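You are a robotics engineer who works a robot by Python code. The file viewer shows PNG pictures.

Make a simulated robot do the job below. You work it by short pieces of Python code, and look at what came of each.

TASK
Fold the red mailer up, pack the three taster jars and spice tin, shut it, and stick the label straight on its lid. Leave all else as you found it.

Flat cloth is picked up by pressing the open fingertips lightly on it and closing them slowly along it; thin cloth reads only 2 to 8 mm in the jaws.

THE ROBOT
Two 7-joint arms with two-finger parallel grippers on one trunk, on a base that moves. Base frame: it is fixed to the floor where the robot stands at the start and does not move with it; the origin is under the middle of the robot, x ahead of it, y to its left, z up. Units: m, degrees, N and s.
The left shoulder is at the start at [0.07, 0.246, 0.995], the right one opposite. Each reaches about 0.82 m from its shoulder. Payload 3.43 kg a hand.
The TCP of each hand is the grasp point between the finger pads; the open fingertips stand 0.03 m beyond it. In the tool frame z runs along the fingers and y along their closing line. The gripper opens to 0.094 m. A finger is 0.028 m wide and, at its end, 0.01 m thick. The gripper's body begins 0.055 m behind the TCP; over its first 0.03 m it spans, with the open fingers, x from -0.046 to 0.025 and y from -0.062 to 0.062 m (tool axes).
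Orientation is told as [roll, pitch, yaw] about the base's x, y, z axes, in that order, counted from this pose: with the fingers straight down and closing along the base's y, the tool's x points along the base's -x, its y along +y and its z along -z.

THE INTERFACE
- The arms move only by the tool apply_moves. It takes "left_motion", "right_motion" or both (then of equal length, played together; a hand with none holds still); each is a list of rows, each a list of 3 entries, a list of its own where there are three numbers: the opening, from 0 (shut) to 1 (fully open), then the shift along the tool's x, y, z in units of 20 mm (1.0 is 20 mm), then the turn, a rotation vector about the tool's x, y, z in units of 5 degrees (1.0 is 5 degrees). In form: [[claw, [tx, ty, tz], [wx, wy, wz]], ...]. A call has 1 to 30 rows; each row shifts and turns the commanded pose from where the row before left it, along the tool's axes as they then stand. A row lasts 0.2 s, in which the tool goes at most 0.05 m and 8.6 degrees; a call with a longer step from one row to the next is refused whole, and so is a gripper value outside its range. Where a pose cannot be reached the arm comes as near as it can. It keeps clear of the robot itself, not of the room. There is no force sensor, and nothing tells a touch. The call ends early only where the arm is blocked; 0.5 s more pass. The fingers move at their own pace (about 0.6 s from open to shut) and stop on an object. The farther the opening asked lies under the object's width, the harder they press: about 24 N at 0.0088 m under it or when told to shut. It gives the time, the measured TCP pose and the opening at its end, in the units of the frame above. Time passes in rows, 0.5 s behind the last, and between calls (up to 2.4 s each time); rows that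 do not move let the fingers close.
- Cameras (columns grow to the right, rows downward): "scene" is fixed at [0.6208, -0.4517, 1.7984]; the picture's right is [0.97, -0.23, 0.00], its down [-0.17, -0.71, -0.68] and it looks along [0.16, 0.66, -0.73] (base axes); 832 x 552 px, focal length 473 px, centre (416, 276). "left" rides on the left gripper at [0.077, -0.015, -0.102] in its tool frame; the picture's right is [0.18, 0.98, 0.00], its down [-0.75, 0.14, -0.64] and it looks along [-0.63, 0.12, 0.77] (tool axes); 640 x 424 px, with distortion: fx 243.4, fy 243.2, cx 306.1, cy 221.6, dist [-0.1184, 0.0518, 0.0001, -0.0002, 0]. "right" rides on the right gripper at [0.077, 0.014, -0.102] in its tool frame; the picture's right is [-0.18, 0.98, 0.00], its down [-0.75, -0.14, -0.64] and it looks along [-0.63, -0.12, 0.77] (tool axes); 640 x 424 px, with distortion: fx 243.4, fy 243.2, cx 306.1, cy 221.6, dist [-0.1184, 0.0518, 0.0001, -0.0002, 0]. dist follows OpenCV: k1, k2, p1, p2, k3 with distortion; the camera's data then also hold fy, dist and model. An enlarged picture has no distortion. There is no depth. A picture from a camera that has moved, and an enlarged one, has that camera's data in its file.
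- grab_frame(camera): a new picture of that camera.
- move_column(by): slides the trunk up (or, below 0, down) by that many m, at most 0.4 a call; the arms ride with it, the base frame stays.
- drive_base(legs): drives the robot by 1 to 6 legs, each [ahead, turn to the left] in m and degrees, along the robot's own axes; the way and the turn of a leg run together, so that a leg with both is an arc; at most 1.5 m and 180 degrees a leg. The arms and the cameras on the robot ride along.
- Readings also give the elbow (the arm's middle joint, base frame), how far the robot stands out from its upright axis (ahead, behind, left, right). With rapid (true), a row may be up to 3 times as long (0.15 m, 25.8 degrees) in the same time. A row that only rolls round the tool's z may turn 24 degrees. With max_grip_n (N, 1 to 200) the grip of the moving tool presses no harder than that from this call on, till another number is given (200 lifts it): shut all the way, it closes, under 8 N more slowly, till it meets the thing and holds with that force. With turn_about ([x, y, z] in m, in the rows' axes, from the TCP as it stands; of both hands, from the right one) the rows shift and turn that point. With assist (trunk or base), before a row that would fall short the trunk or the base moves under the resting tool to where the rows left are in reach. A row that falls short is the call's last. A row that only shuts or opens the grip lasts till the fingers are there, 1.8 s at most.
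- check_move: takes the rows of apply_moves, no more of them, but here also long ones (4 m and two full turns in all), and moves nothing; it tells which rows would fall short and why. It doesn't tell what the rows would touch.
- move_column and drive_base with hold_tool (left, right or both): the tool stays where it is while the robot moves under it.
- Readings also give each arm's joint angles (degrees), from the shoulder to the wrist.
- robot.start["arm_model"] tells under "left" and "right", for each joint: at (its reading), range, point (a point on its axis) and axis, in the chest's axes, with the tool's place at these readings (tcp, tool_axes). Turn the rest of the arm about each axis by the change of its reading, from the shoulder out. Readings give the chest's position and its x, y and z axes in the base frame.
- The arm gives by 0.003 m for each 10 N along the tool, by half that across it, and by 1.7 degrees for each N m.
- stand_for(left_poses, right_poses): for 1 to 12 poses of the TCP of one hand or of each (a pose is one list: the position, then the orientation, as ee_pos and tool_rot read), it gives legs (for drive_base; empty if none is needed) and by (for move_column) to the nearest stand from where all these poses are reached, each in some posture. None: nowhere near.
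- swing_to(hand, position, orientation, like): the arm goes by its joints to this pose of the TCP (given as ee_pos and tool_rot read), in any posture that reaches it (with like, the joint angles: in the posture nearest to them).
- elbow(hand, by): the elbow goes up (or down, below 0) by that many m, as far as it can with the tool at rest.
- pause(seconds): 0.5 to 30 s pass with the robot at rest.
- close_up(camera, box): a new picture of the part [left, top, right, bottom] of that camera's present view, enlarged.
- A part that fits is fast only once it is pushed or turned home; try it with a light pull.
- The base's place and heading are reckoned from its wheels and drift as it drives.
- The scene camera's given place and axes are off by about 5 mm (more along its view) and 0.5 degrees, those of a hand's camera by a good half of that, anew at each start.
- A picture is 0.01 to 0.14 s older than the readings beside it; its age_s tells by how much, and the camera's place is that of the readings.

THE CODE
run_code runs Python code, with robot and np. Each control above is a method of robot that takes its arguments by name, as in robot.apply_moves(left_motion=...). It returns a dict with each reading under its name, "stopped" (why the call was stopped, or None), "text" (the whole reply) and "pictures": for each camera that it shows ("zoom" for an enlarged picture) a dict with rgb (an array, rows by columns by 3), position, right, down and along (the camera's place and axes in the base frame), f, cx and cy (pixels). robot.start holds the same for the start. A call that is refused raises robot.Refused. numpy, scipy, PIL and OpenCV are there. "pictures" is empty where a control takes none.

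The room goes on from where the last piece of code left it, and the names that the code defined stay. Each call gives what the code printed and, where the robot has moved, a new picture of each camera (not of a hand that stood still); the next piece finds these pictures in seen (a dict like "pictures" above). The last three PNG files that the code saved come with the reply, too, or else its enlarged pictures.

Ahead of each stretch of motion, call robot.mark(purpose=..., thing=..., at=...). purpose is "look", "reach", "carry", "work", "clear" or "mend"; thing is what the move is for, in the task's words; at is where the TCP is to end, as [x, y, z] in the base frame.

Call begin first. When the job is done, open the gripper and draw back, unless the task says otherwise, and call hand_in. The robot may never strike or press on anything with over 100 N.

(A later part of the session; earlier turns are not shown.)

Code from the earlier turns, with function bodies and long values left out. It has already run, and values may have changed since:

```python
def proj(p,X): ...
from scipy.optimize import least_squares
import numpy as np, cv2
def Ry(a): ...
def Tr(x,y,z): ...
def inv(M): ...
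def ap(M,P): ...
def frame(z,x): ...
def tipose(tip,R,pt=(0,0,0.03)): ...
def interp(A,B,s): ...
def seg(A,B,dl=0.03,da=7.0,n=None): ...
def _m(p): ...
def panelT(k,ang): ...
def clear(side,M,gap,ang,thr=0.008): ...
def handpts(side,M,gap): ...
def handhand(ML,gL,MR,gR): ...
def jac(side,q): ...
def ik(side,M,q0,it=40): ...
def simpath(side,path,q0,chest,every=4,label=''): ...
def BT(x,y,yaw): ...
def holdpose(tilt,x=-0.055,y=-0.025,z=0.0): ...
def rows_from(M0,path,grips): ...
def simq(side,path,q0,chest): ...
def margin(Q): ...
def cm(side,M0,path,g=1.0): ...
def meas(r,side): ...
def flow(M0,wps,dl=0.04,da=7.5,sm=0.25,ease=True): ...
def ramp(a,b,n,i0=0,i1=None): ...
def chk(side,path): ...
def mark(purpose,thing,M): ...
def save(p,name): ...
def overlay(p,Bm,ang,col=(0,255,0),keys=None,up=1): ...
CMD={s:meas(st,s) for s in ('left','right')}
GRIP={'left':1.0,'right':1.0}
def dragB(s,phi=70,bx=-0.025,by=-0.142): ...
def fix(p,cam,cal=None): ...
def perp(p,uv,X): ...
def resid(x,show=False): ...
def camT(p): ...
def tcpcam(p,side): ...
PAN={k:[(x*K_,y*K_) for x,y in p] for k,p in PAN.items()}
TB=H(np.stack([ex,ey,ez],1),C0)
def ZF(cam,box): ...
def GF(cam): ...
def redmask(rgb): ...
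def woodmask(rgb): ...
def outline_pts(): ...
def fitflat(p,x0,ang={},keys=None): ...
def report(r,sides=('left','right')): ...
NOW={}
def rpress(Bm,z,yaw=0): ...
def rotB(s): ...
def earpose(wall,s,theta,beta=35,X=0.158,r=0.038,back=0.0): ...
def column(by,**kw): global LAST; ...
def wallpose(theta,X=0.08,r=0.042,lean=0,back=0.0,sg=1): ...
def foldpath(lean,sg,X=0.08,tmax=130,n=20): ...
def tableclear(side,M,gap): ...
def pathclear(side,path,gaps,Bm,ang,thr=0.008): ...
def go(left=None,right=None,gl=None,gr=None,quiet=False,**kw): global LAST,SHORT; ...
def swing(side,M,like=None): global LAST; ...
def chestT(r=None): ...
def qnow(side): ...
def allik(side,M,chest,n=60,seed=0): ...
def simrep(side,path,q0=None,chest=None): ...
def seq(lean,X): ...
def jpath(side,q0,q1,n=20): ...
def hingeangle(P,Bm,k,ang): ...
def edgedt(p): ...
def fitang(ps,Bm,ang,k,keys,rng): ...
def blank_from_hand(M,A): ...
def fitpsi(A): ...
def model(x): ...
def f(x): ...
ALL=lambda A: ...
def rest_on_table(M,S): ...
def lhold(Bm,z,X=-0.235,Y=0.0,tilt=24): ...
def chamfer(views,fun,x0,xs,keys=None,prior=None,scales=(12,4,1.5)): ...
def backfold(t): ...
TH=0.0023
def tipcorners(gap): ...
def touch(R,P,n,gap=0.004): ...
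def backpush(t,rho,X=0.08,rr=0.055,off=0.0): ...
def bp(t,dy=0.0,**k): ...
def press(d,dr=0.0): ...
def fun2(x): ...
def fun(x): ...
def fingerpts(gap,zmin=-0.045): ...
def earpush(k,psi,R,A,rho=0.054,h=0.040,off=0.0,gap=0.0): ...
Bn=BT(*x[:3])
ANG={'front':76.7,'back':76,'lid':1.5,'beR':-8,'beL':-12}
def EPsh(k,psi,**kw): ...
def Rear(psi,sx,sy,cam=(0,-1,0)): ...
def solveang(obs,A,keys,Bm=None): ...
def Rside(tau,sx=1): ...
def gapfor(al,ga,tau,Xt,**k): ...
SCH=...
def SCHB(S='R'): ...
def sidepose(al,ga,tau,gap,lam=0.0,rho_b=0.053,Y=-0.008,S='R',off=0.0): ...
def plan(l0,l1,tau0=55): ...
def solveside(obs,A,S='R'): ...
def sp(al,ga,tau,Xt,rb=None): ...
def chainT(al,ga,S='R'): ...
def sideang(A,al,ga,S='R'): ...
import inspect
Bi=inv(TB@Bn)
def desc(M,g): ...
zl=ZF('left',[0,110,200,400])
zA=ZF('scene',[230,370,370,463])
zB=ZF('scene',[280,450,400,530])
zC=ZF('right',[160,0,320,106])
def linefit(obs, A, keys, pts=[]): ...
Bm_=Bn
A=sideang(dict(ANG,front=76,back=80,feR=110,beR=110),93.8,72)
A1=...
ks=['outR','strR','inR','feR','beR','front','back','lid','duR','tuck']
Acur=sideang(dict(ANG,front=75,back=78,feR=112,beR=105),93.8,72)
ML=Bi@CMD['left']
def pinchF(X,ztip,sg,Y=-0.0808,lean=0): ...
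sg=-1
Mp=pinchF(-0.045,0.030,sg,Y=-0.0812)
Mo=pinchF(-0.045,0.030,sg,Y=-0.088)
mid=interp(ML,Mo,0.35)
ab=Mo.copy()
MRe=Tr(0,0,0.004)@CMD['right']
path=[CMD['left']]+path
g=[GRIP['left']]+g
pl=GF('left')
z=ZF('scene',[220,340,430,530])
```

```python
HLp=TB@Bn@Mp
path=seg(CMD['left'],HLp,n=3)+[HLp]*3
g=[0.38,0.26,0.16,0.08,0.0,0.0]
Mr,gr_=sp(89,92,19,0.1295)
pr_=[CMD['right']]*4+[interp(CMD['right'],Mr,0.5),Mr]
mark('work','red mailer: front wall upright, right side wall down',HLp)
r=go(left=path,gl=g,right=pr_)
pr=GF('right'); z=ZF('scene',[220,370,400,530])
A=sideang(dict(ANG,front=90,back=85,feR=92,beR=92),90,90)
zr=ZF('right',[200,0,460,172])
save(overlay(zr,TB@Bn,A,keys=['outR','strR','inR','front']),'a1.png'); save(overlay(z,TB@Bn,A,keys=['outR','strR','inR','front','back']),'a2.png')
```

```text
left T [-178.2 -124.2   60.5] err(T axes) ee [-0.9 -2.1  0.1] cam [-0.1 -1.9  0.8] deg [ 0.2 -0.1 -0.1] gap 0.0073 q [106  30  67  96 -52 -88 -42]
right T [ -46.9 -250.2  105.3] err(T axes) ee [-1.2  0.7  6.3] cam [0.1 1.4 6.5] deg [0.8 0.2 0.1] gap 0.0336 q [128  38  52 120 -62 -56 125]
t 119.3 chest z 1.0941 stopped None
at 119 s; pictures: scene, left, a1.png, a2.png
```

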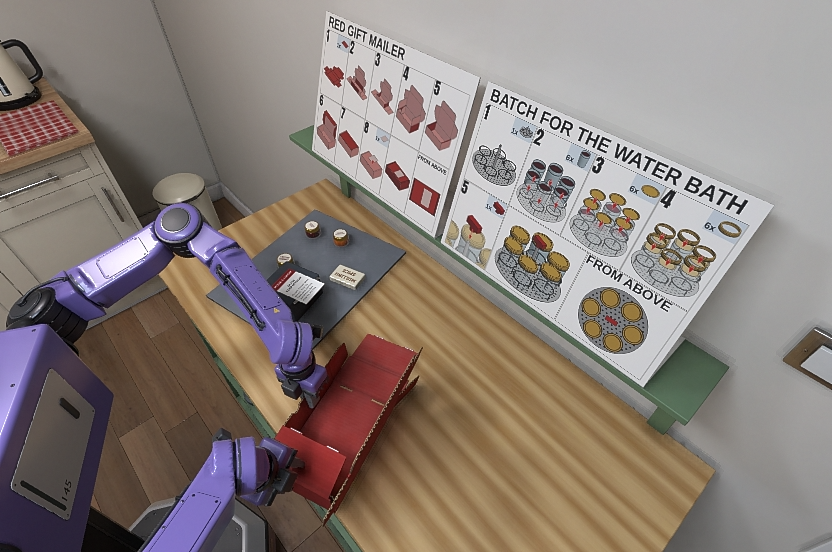

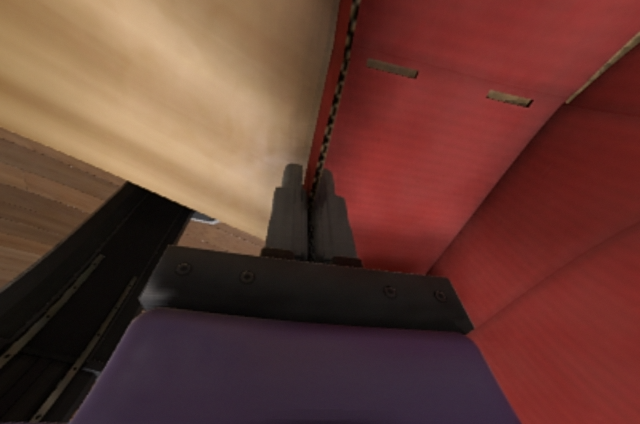

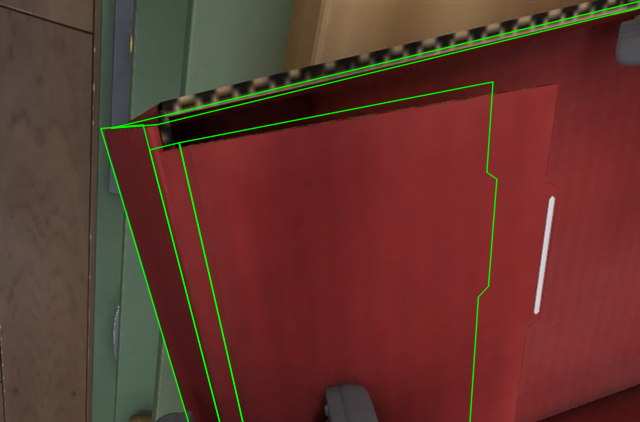

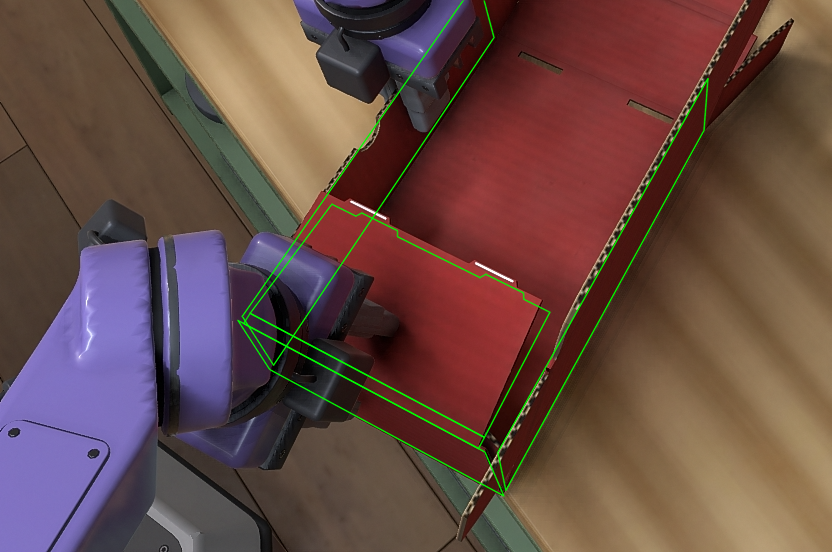

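```python
zB=ZF('scene',[280,450,400,530]); zC=ZF('right',[220,15,330,88])
obs=[(z,'inR',(273,-73.2),(327,191)),(z,'inR',(273,73.2),(542,300)),(zr,'inR',(273,-73.2),(558,84))]
v=solveside(obs,ANG)
A=sideang(dict(ANG,front=90,back=78,feR=95,beR=102),v[0],v[1])
ks=['outR','strR','inR','beR','back','lid','tuck']
save(zB,'a1.png'); save(overlay(zB,TB@Bn,A,keys=ks),'a2.png'); save(zC,'a3.png')
for b in (76,78,80,84):
  for e in (95,102,110):
    A2=dict(A,back=b,beR=e); c=ap(panelT('beR',A2),(0.1682,0.1464,0)); q=ap(inv(panelT('inR',A2)),c); print(b,e,np.round(c*1000,1),'above panel underside by',round(-q[2]*1000,1))
```

```text
alpha,gamma [91.8 75.8] res [-5.3 -0.7  1.3 -0.3 -1.6 -8.6]
76 95 [115.5  48.9  76.5] above panel underside by 1.5
76 102 [109.6  49.8  76.3] above panel underside by 0.1
76 110 [103.1  51.6  75.8] above panel underside by -1.7
78 95 [115.5  46.3  75.3] above panel underside by 0.5
78 102 [109.6  47.1  75.2] above panel underside by -1.0
78 110 [103.1  48.9  74.8] above panel underside by -2.7
80 95 [115.5  43.7  74.1] above panel underside by -0.7
80 102 [109.6  44.5  74. ] above panel underside by -2.1
80 110 [103.1  46.4  73.7] above panel underside by -3.8
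84 95 [115.5  38.6  71.4] above panel underside by -3.4
84 102 [109.6  39.4  71.4] above panel underside by -4.7
84 110 [103.1  41.3  71.2] above panel underside by -6.3
at 119 s; pictures: a1.png, a2.png, a3.png
```

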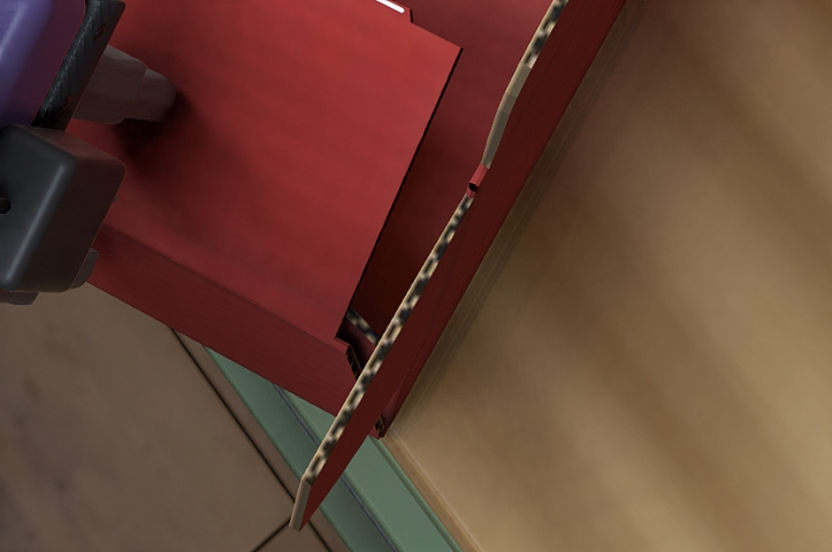

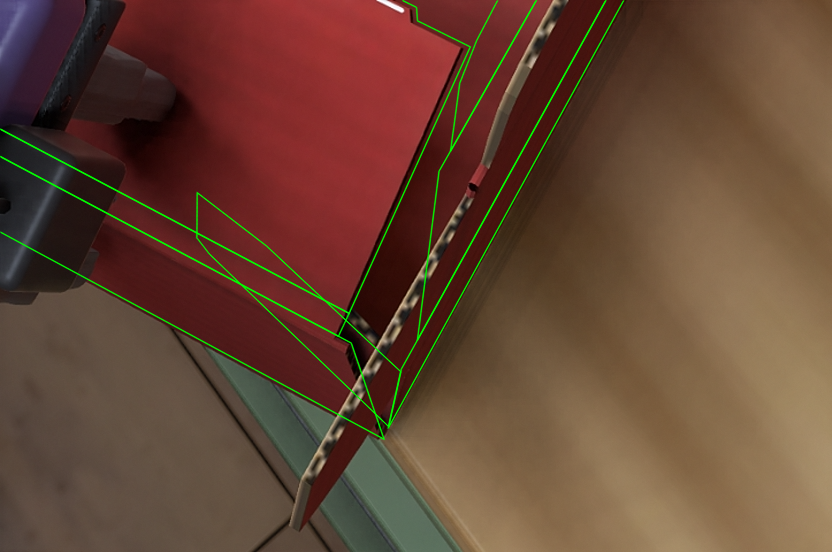

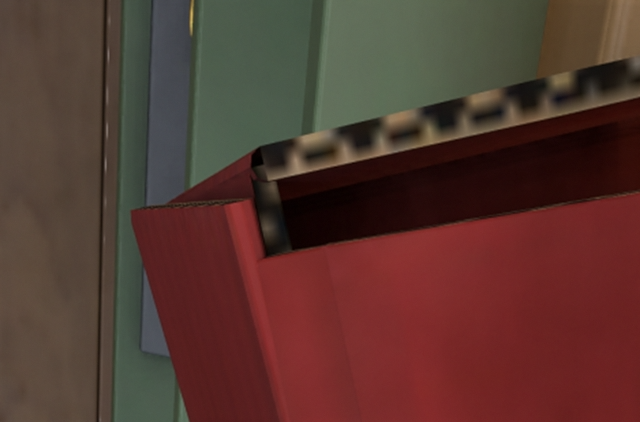

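```python
Mr2=TB@Bn@Tr(-0.002,0,0)@Bi@CMD['right']
mark('clear','red mailer: front wall',CMD['left'])
r=go(left=[CMD['left']]*4,gl=[0,0,0.2,0.42],right=[Mr2]*4)
zC=ZF('right',[220,0,330,73]); z=ZF('scene',[220,370,400,530]); pl=GF('left')
save(zC,'a1.png'); save(overlay(z,TB@Bn,A,keys=['outR','strR','inR','front','back']),'a2.png')
```

```text
left T [-176.3 -122.3   60. ] err(T axes) ee [-0.7 -0.1  0.1] cam [ 3.  -0.1 -0. ] deg [-0.   0.1 -0.2] gap 0.0394 q [106  30  67  96 -51 -89 -42]
right T [ -46.8 -249.8  104.1] err(T axes) ee [ 0.3 -1.3  4.9] cam [0.5 0.3 5.3] deg [0.7 0.  0.1] gap 0.0332 q [128  38  52 119 -62 -56 125]
t 121.4 chest z 1.0941 stopped None
at 121 s; pictures: scene, left, a1.png, a2.png
```

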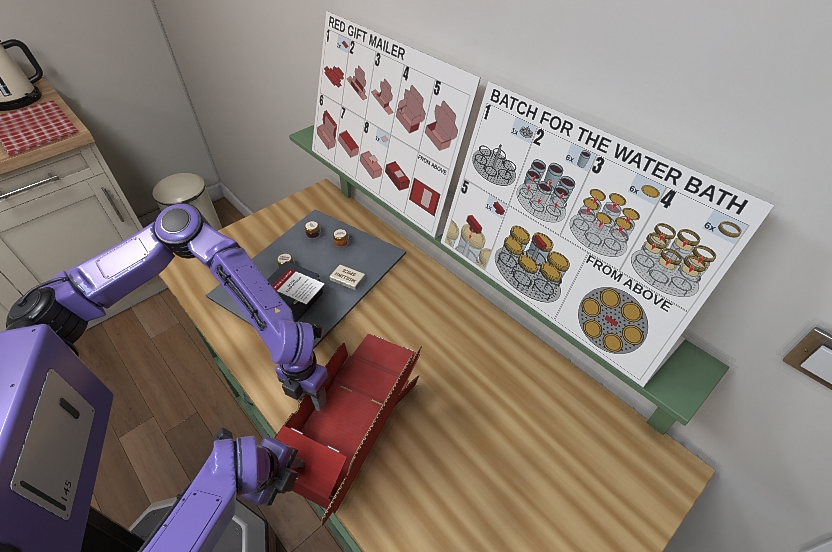

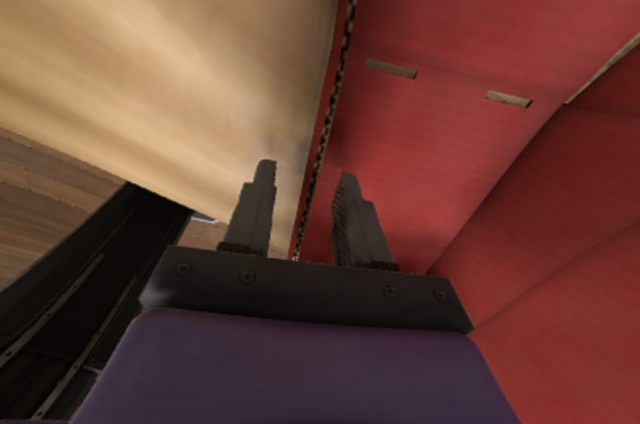

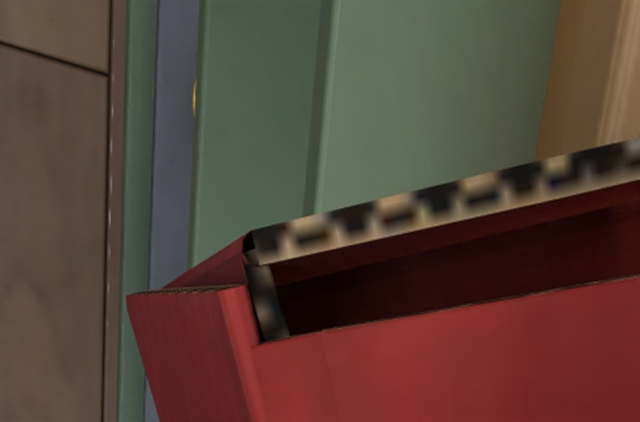

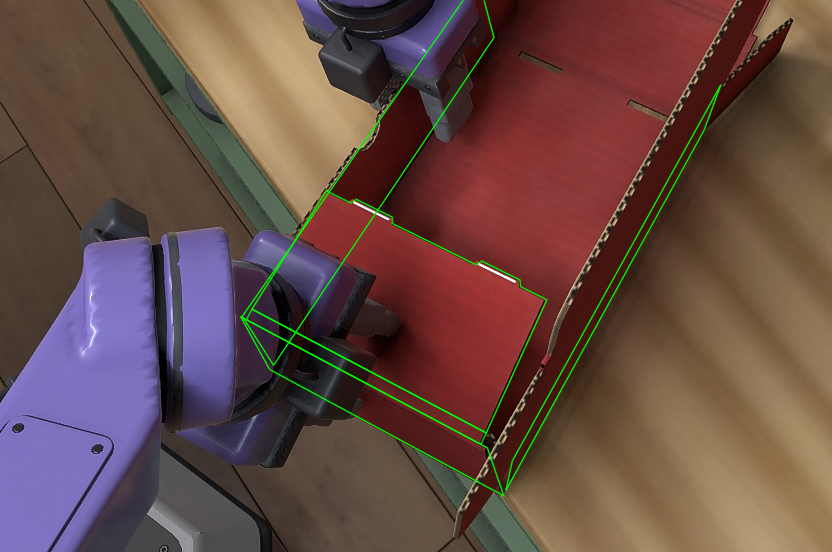

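```python
zT=ZF('scene',[300,330,450,540]); 
print(PAN['tuck'])
for b in (80,):
    A=sideang(dict(ANG,front=89,back=b,feR=95,beR=102,lid=1.5),91.8,77)
    save(overlay(zT,TB@Bn,A,keys=['tuck','lid','duR','duL','back','beL']),'a1.png')
save(zT,'a2.png'); print(zT['rgb'].shape)
```

```text
[(-106.8444, 306.18835), (106.8444, 306.18835), (106.8444, 356.14799999999997), (100.90859999999999, 368.01959999999997), (89.03699999999999, 372.9661), (-89.03699999999999, 372.9661), (-100.90859999999999, 368.01959999999997), (-106.8444, 356.14799999999997)]
(552, 832, 3)
at 121 s; pictures: a1.png, a2.png
```

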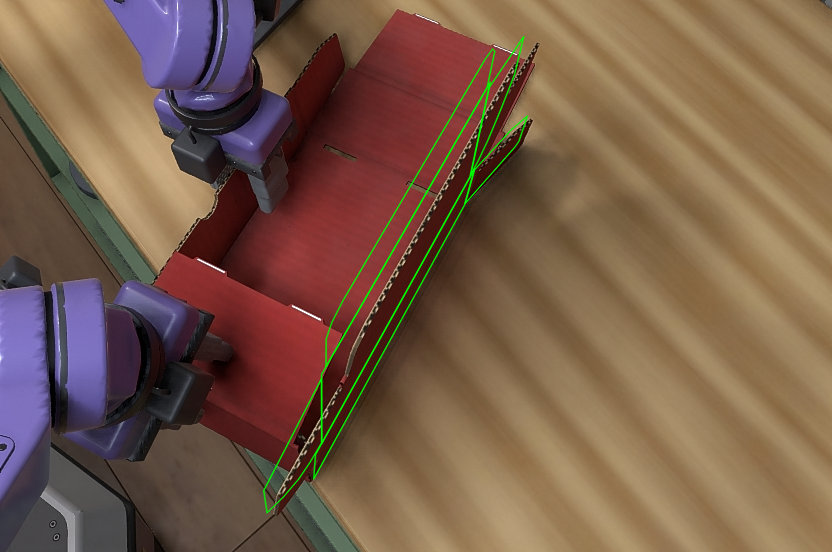

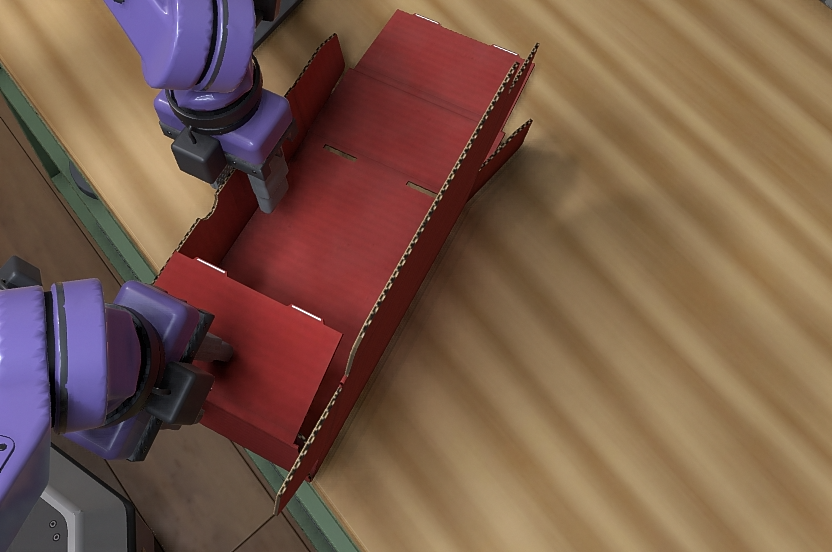

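```python
Acur=sideang(dict(ANG,front=89,back=77.5,lid=0.8,feR=95,beR=102),91.8,77)
print('tuck top',ap(panelT('tuck',Acur),(0,0.373,0)),ap(panelT('tuck',Acur),(0,0.373,-TH)))
GH=0.060
def hook(Y,Z,tau,X=-0.03):
    t=np.radians(tau); R=frame((0,np.sin(t),-np.cos(t)),(-1,0,0))
    return tipose((X,Y,Z),R,(0,GH/2,0.03))
ML=Bi@CMD['left']
for tau in (20,30,40):
    Hk=hook(0.165,0.268,tau); Ha=hook(0.15,0.318,tau); Hm=hook(0.02,0.27,tau*0.6,-0.04); Hp=hook(0.058,0.272,tau)
    path=flow(CMD['left'],[TB@Bn@m for m in (Tr(0,0,0.075)@ML,Hm,Ha,Hk)],dl=0.045,da=8,sm=0.15)
    g=ramp(GRIP['left'],GH/0.094,len(path),3,7)
    p2=seg(path[-1],TB@Bn@Hp,dl=0.015)
    print(tau,len(path)); simrep('left',path+p2); pathclear('left',path,g,Bn,Acur,0.008)
    print(min(handhand(m,0.06,CMD['right'],0.034) for m in path+p2))
Ap=sideang(dict(Acur,back=87,lid=11,tuck=2),91,85)
print(clear('right',Bi@CMD['right'],0.033,Ap,0.01), ap(panelT('tuck',Ap),(0,0.373,-TH)))
```

```text
tuck top [0.     0.1401 0.2871] [0.     0.1424 0.2866]
20 11
left sim err 0.0002 margin [ 48   7  65  12 116  57 108] end [121  20  78  76 -39 -93 -47] max step 21.0
(np.float64(0.0701), 'upper', 'body')
30 11
left sim err 0.0001 margin [ 49  27  63  48 112  67 114] end [119  28  81  87 -52 -80 -46] max step 11.0
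(np.float64(0.0701), 'upper', 'body')
40 11
left sim err 0.0000 margin [ 50  36  62  47  98  68 117] end [117  34  82  97 -66 -68 -44] max step 8.0
  row 10 [('tip+', 'tuck', 6.9), ('fin+', 'tuck', 6.8)] table 0.22469999999999998 tip-
(np.float64(0.0701), 'upper', 'body')
[('upper', 'lid', np.float64(10.0)), ('tip-', 'outR', np.float64(6.4)), ('tip-', 'strR', np.float64(8.7)), ('tip+', 'inR', np.float64(0.6))] [0.     0.0526 0.2911]
at 121 s; pictures: none, as the robot has not moved
```

```python
tau=37
Hk=hook(0.166,0.268,tau); Ha=hook(0.15,0.320,tau); Hm=hook(0.02,0.27,tau*0.6,-0.04); Hp=hook(0.067,0.272,tau)
path=flow(CMD['left'],[TB@Bn@m for m in (Tr(0,0,0.075)@ML,Hm,Ha,Hk)],dl=0.042,da=8,sm=0.15)
g=ramp(GRIP['left'],GH/0.094,len(path),3,7)
pathclear('left',path,g,Bn,Acur,0.006)
mark('reach','red mailer: lid, to draw the back wall upright',path[-1])
r=go(left=path,gl=g)
if not SHORT:
    p2=flow(CMD['left'],[TB@Bn@Hp],dl=0.018)
    mark('work','red mailer: back wall upright',p2[-1])
    r=go(left=p2)
zT=ZF('scene',[260,330,450,540]); zB=ZF('scene',[260,450,380,530])
save(overlay(zT,TB@Bn,Ap,keys=['tuck','lid','duR','duL','back','beL','inR']),'a1.png'); save(zB,'a2.png'); print(NOW['right'][:3,3]-CMD['right'][:3,3])
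```

```text
left T [ 18.5 -60.4 273.3] err(T axes) ee [ 0.3 -1.1 -0.6] cam [ 0.7 -1.8 -0.6] deg [ 0.   0.3 -0.3] gap 0.0601 q [111  10  83  62 -59 -72 -56]
t 124.2 chest z 1.0959 stopped None
left T [-72.9 -96.3 277.3] err(T axes) ee [ 0.5 -0.7 -0.2] cam [ 1.2  0.3 -0.8] deg [ 0.1  0.1 -0.2] gap 0.0603 q [116  31  82  92 -62 -72 -45]
t 126.0 chest z 1.095 stopped None
[-0.0001 -0.0005  0.0051]
at 126 s; pictures: scene, left, a1.png, a2.png
```

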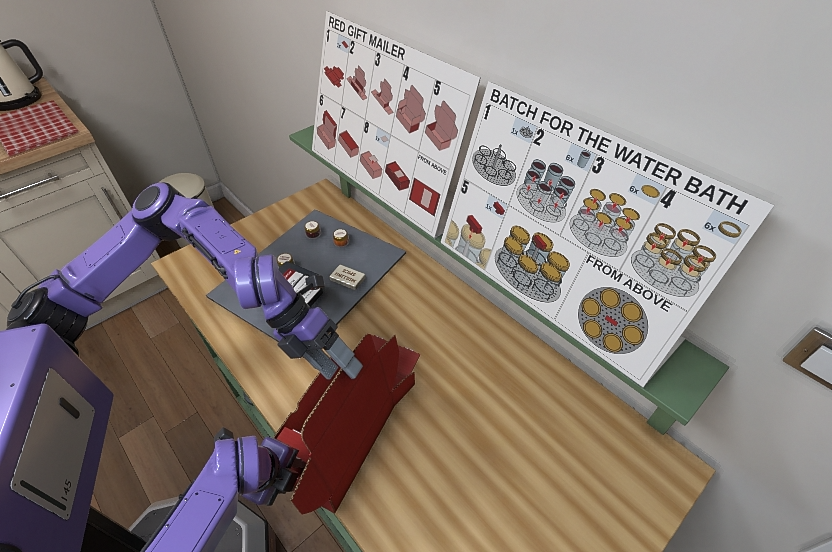

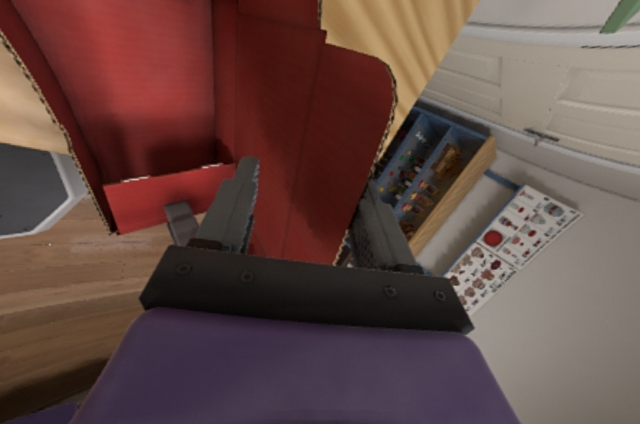

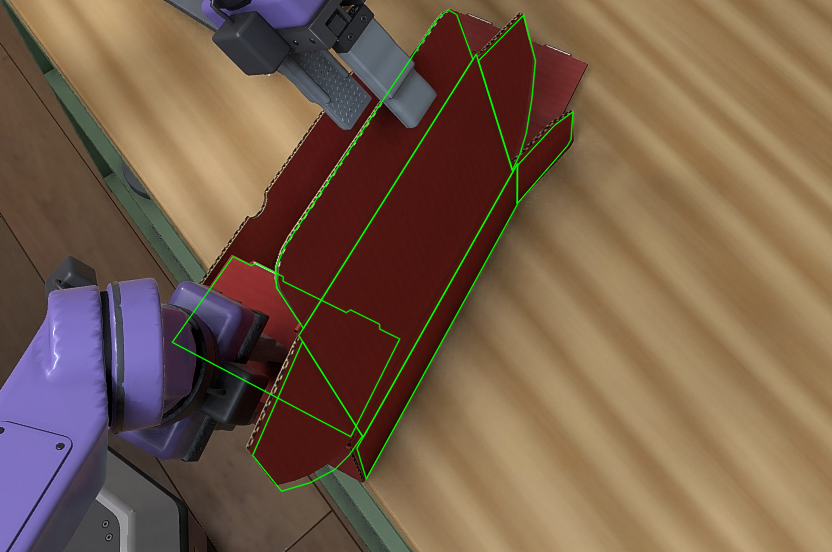

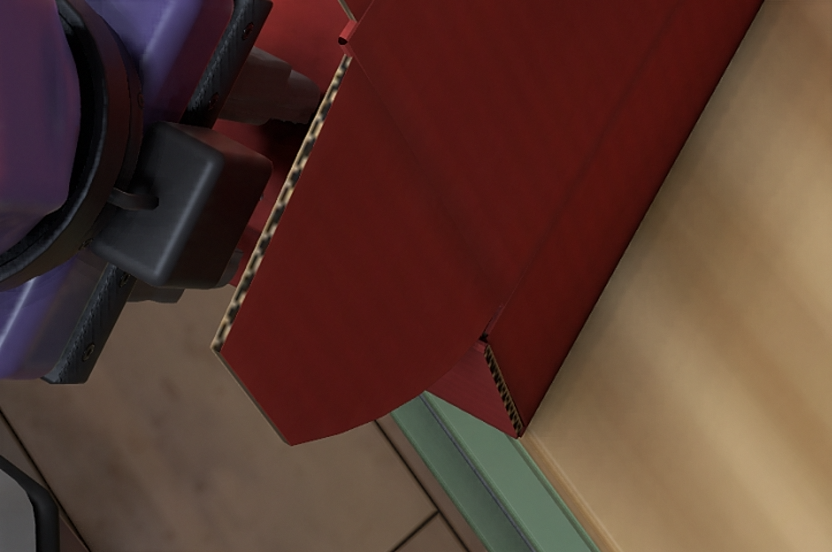

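```python
print(desc(CMD['right'],GRIP['right']), np.round((np.array(LAST['right_ee_pos'])-CMD['right'][:3,3])*1000,1))
RB=0.029
st_=[(89.5,98,19,0.1295),(89.5,104,18,0.1285)]; pp=[sp(*s) for s in st_]
for M,g in pp: print(desc(M,g))
mark('work','red mailer: right side wall',pp[-1][0])
r=go(right=[m for m,g in pp],gr=[g for m,g in pp])
pr=GF('right'); zr=ZF('right',[200,0,460,172]); zl=ZF('left',[70,110,270,243])
A=sideang(dict(Ap,front=89,back=88,feR=92,beR=92),90,98)
save(overlay(zr,TB@Bn,A,keys=['outR','strR','inR','front']),'a1.png'); save(overlay(zl,TB@Bn,A,keys=['outR','strR','inR','feR','beR']),'a2.png'); save(zl,'a3.png')
```

```text
('leadback', array([87.5, -8. , 79.1]), 'leadpad', array([97. , -8. , 75.8]), 'trailpad', array([127.5,  -8. ,  65.3]), 'gap', np.float64(32.3)) [ 1.2 -0.2  2.5]
('leadback', array([88.8, -8. , 76.3]), 'leadpad', array([98.3, -8. , 73. ]), 'trailpad', array([129.5,  -8. ,  62.3]), 'gap', np.float64(33.0))
('leadback', array([88.9, -8. , 73.9]), 'leadpad', array([98.4, -8. , 70.9]), 'trailpad', array([128.5,  -8. ,  61.1]), 'gap', np.float64(31.7))
right T [ -46.9 -250.    97.2] err(T axes) ee [-0.1 -1.6  2.7] cam [0.1 1.2 2.6] deg [0.6 0.  0. ] gap 0.0316 q [126  37  52 119 -62 -56 126]
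t 126.8 chest z 1.0951 stopped None
at 127 s; pictures: scene, right, a1.png, a2.png, a3.png
```

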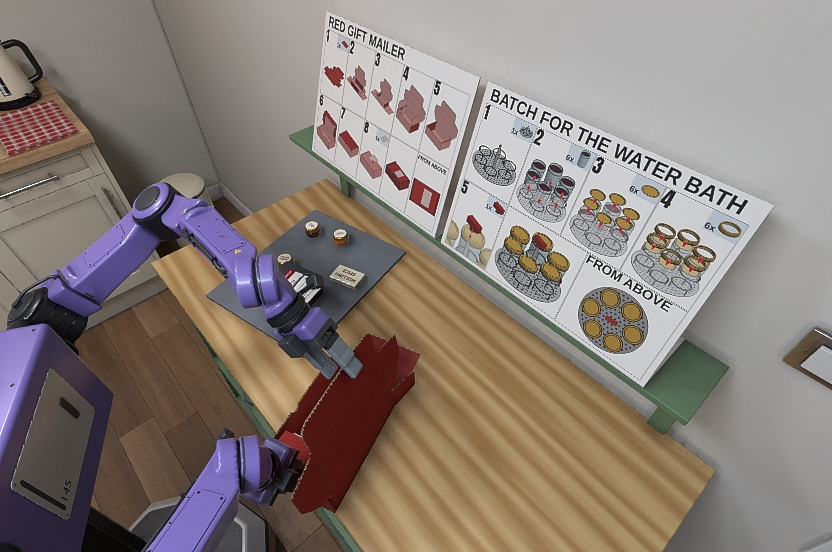

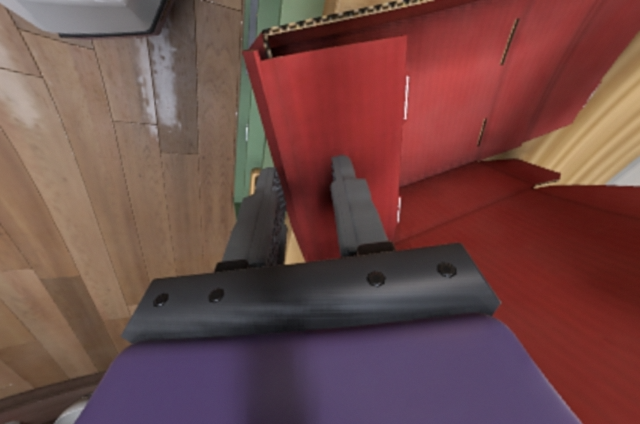

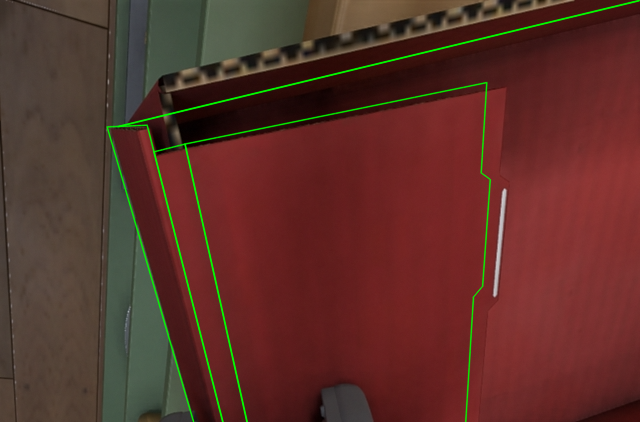

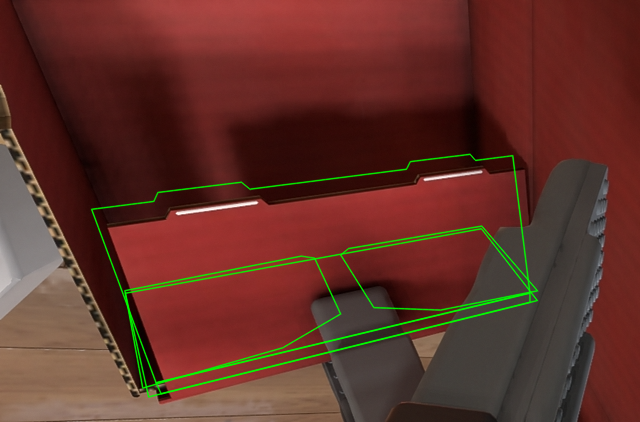

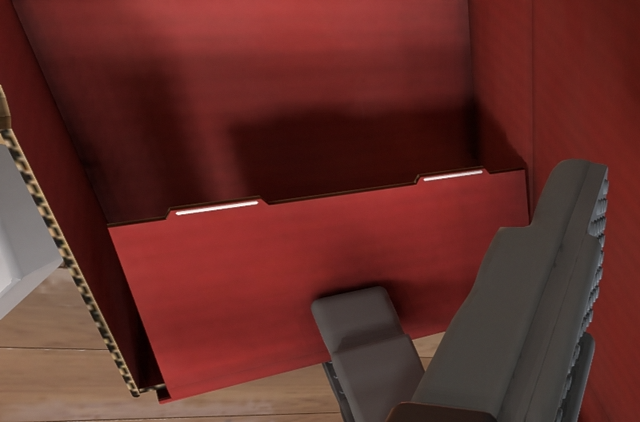

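```python
Mp=pinchF(-0.045,0.030,-1,Y=-0.0806); Mo=pinchF(-0.045,0.030,-1,Y=-0.0835)
Hr=hook(0.112,0.30,35); Hu=hook(0.075,0.322,30); Hm=hook(-0.02,0.25,15,-0.04)
ab=Mo.copy(); ab[2,3]+=0.075
path=flow(CMD['left'],[TB@Bn@m for m in (Hr,Hu,Hm,ab,Mo)],dl=0.042,da=8,sm=0.12)
g=ramp(GRIP['left'],0.40,len(path),5,9)
Acur=sideang(dict(ANG,front=86,back=83,lid=1,feR=95,beR=95),90,91)
pathclear('left',path,g,Bn,Acur,0.006); simrep('left',path); print(len(path))
for m in path[:5]: print(np.round(ap(Bi@m,(0,GH/2,0.03))*1000))
mark('reach','red mailer: front wall, to hold the box',path[-1])
r=go(left=path,gl=g)
zT=ZF('scene',[230,370,400,530]); zB=ZF('scene',[280,450,400,530])
save(overlay(zT,TB@Bn,Acur,keys=['tuck','front','duR','beL','inR','base']),'a1.png'); save(zB,'a2.png'); zC=ZF('right',[220,0,330,73]); save(zC,'a3.png')
```

```text
left sim err 0.0000 margin [ 48  43  63  47 105  66 123] end [105  31  68  96 -52 -89 -41] max step 11.0
11
[-30.  84. 283.]
[-30.  98. 308.]
[-32.  60. 311.]
[-35.  25. 284.]
[-39. -10. 257.]
left T [-180.7 -124.1   60.5] err(T axes) ee [-2.2 -0.7  0.6] cam [ 0.2 -1.2  0.4] deg [ 0.1  0.2 -0.1] gap 0.0376 q [106  31  67  97 -52 -89 -42]
t 130.2 chest z 1.0951 stopped None
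at 130 s; pictures: scene, left, a1.png, a2.png, a3.png
```

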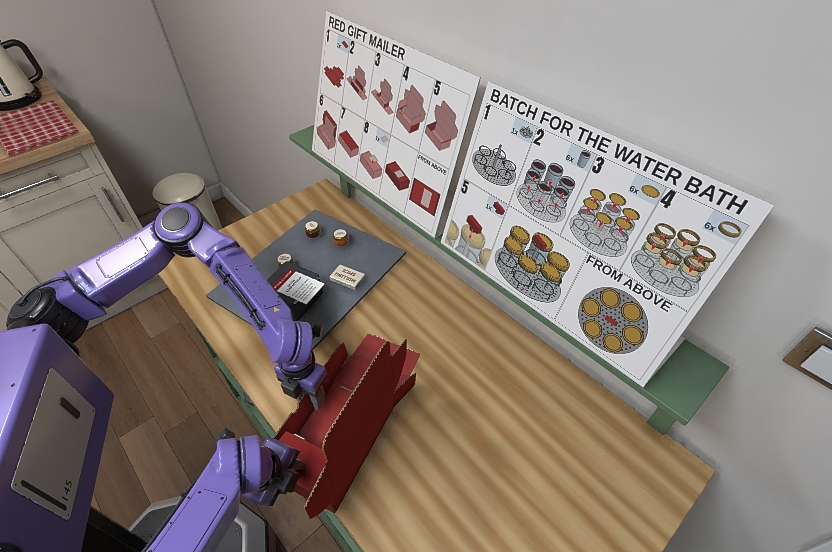

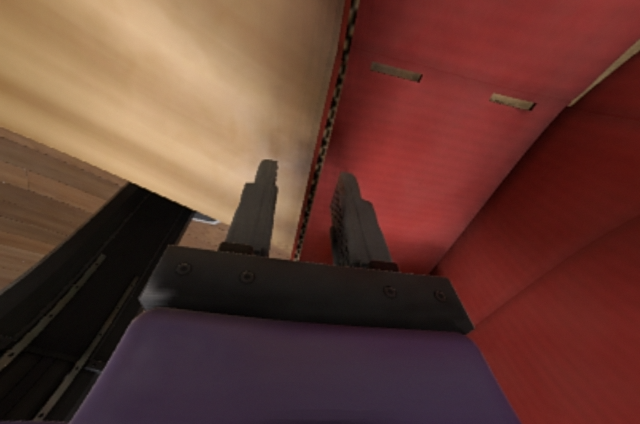

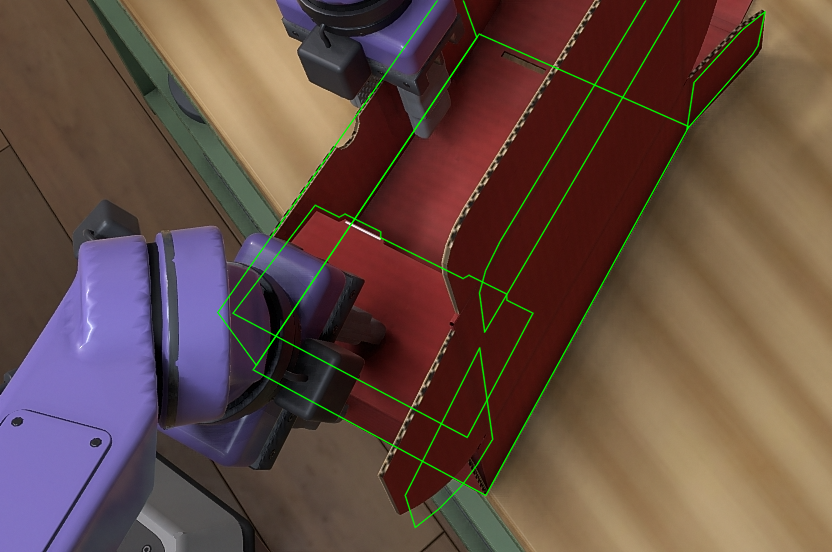

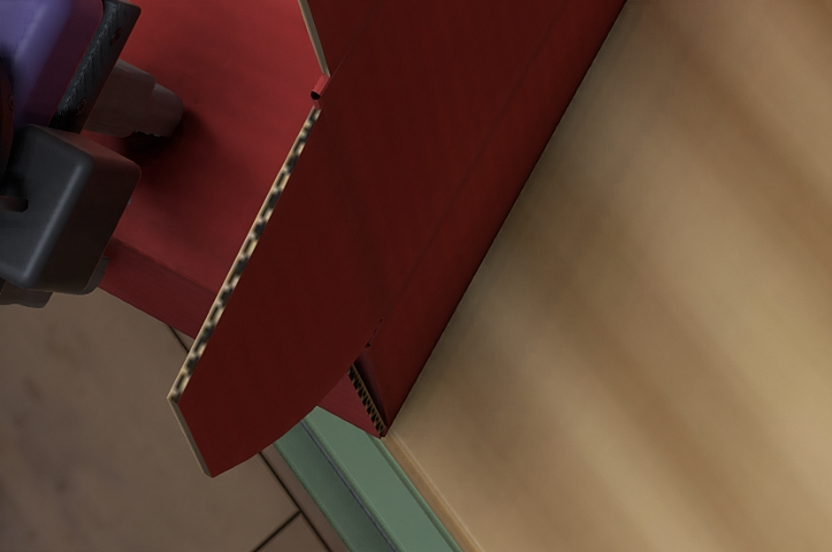

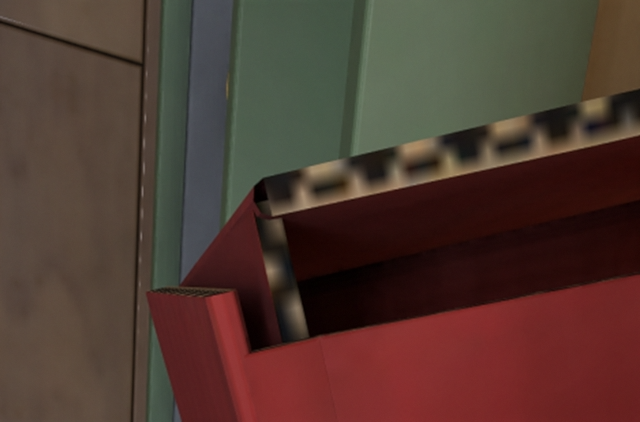

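```python
HLp=TB@Bn@Mp
mark('work','red mailer: hold the front wall',HLp)
r=go(left=seg(CMD['left'],HLp,n=2)+[HLp],gl=[0.2,0.08,0.0])
st_=[(90,108,17,0.1275,0.030),(90,116,16,0.1272,0.033),(90,125,14,0.127,0.036),(90,135,12,0.127,0.038)]; pp=[sp(*s) for s in st_]
for M,g in pp: print(desc(M,g))
simrep('right',[m for m,g in pp])
```

```text
left T [-177.3 -122.6   60.8] err(T axes) ee [-0.3  0.3 -0.4] cam [ 0.2 -1.2  1.7] deg [ 0.1 -0.1 -0. ] gap 0.0075 q [106  30  67  96 -52 -89 -42]
t 131.5 chest z 1.0951 stopped None
('leadback', array([87.5, -8. , 71.9]), 'leadpad', array([97., -8., 69.]), 'trailpad', array([127.5,  -8. ,  59.7]), 'gap', np.float64(31.9))
('leadback', array([85.5, -8. , 67.7]), 'leadpad', array([95.1, -8. , 65. ]), 'trailpad', array([127.2,  -8. ,  55.8]), 'gap', np.float64(33.4))
('leadback', array([84.4, -8. , 62.4]), 'leadpad', array([94.1, -8. , 60. ]), 'trailpad', array([127. ,  -8. ,  51.8]), 'gap', np.float64(33.9))
('leadback', array([85.5, -8. , 56.9]), 'leadpad', array([95.3, -8. , 54.8]), 'trailpad', array([127. ,  -8. ,  48.1]), 'gap', np.float64(32.4))
right sim err 0.0002 margin [ 44  54  94  27 104 103  47] end [124  31  52 113 -56 -61 125] max step 2.0
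at 132 s; pictures: scene, left
```

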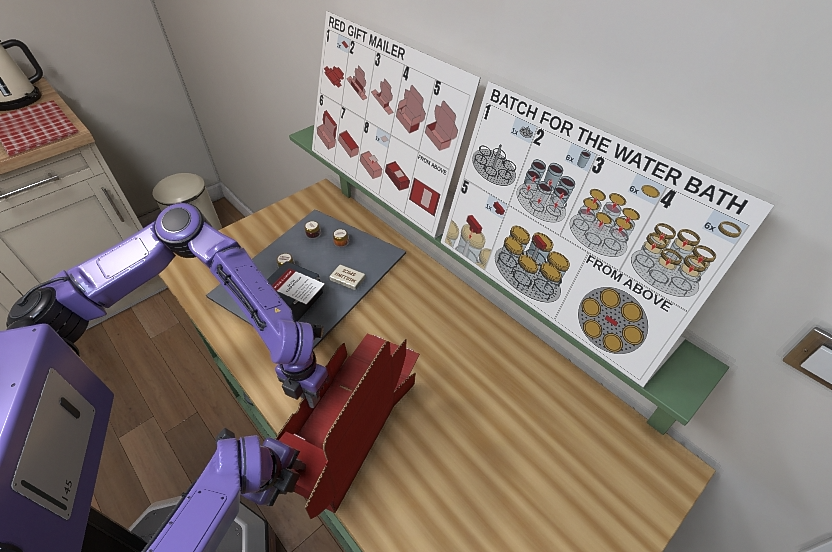

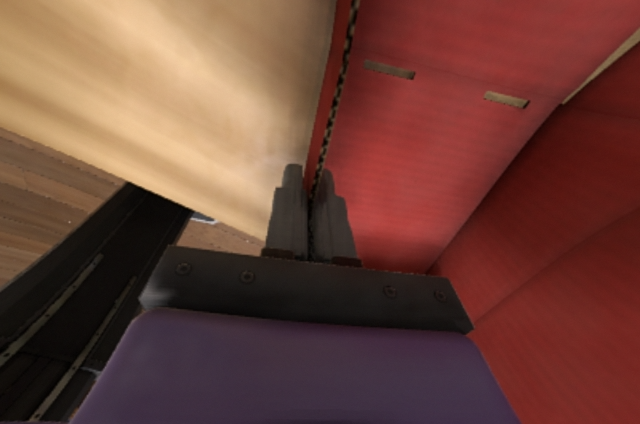

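```python
mark('work','red mailer: right side wall',pp[-1][0])
r=go(right=[m for m,g in pp],gr=[g for m,g in pp])
zr=ZF('right',[200,0,460,172]); zC=ZF('right',[220,0,330,73]); zT=ZF('scene',[230,370,400,530])
A=sideang(dict(Acur,front=90,back=87,feR=90,beR=90),90,130)
save(overlay(zr,TB@Bn,A,keys=['outR','strR','inR','front']),'a1.png'); save(zC,'a2.png'); save(overlay(zT,TB@Bn,A,keys=['outR','strR','inR','front','tuck']),'a3.png')
```

```text
right T [ -49.2 -243.5   84.2] err(T axes) ee [0.1 1.1 3.5] cam [-0.5  2.   3.2] deg [0.3 0.1 0.2] gap 0.0328 q [125  31  52 114 -56 -61 125]
t 132.8 chest z 1.0951 stopped None
at 133 s; pictures: scene, right, a1.png, a2.png, a3.png
```

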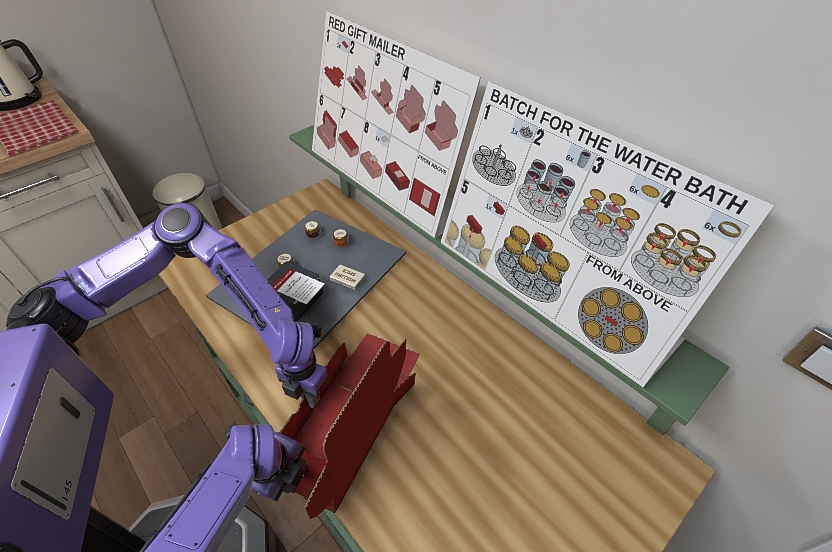

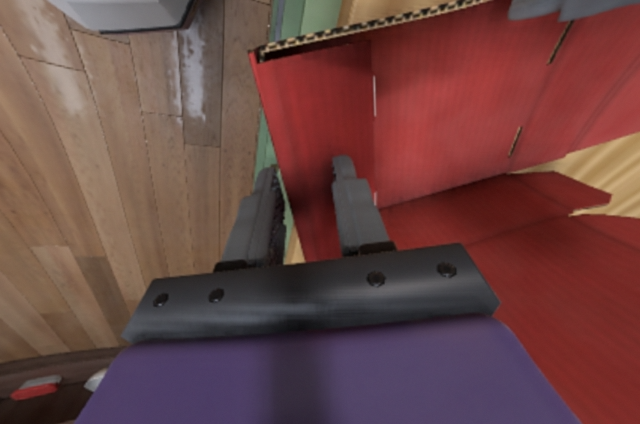

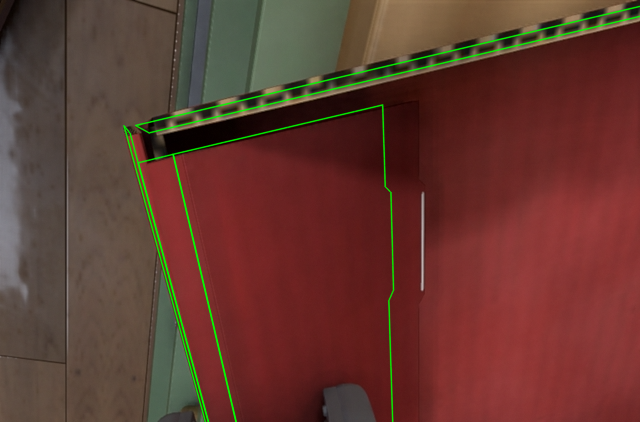

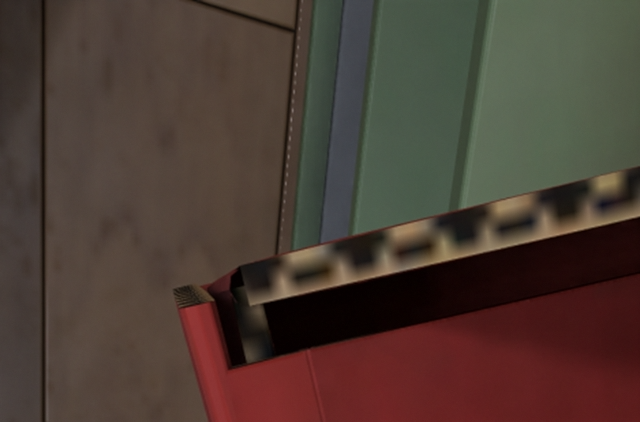

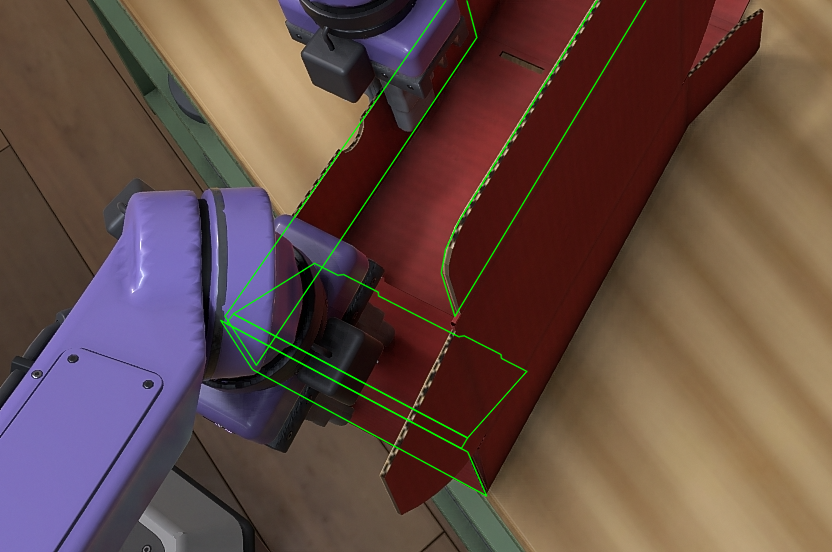

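```python
st_=[(90,143,10,0.127,0.042),(90,150,8,0.127,0.046),(90,157,6,0.127,0.050),(90,163,4,0.127,0.053),(90,168,2,0.127,0.055)]; pp=[sp(*s) for s in st_]
for M,g in pp: print(desc(M,g))
simrep('right',[m for m,g in pp])
mark('work','red mailer: right side wall',pp[-1][0])
r=go(right=[m for m,g in pp],gr=[g for m,g in pp])
zr=ZF('right',[200,0,460,172]); zC=ZF('right',[220,0,330,73]); zT=ZF('scene',[230,370,400,530])
A=sideang(dict(Acur,front=90,back=87,feR=90,beR=90),90,165)
save(overlay(zr,TB@Bn,A,keys=['outR','strR','inR','front']),'a1.png'); save(zC,'a2.png'); save(overlay(zT,TB@Bn,A,keys=['outR','strR','inR','front','tuck']),'a3.png')
```

```text
('leadback', array([85.8, -8. , 50.6]), 'leadpad', array([95.7, -8. , 48.8]), 'trailpad', array([127. ,  -8. ,  43.3]), 'gap', np.float64(31.8))
('leadback', array([86.9, -8. , 44.4]), 'leadpad', array([96.8, -8. , 43. ]), 'trailpad', array([127. ,  -8. ,  38.7]), 'gap', np.float64(30.5))
('leadback', array([89.1, -8. , 38.1]), 'leadpad', array([99. , -8. , 37.1]), 'trailpad', array([127. ,  -8. ,  34.2]), 'gap', np.float64(28.2))
('leadback', array([92. , -8. , 33.3]), 'leadpad', array([102. ,  -8. ,  32.6]), 'trailpad', array([127. ,  -8. ,  30.8]), 'gap', np.float64(25.1))
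('leadback', array([95.1, -8. , 29.8]), 'leadpad', array([105.1,  -8. ,  29.5]), 'trailpad', array([127. ,  -8. ,  28.7]), 'gap', np.float64(21.9))
right sim err 0.0000 margin [ 46  47  95  32 110  95  47] end [122  24  51 106 -47 -69 124] max step 2.0
right T [ -49.7 -243.    62.5] err(T axes) ee [-0.6  1.4  3.1] cam [-0.7  2.2  3.7] deg [ 0.4  0.  -0. ] gap 0.0238 q [122  24  52 106 -48 -70 125]
t 134.1 chest z 1.0956 stopped None
at 134 s; pictures: scene, right, a1.png, a2.png, a3.png
```

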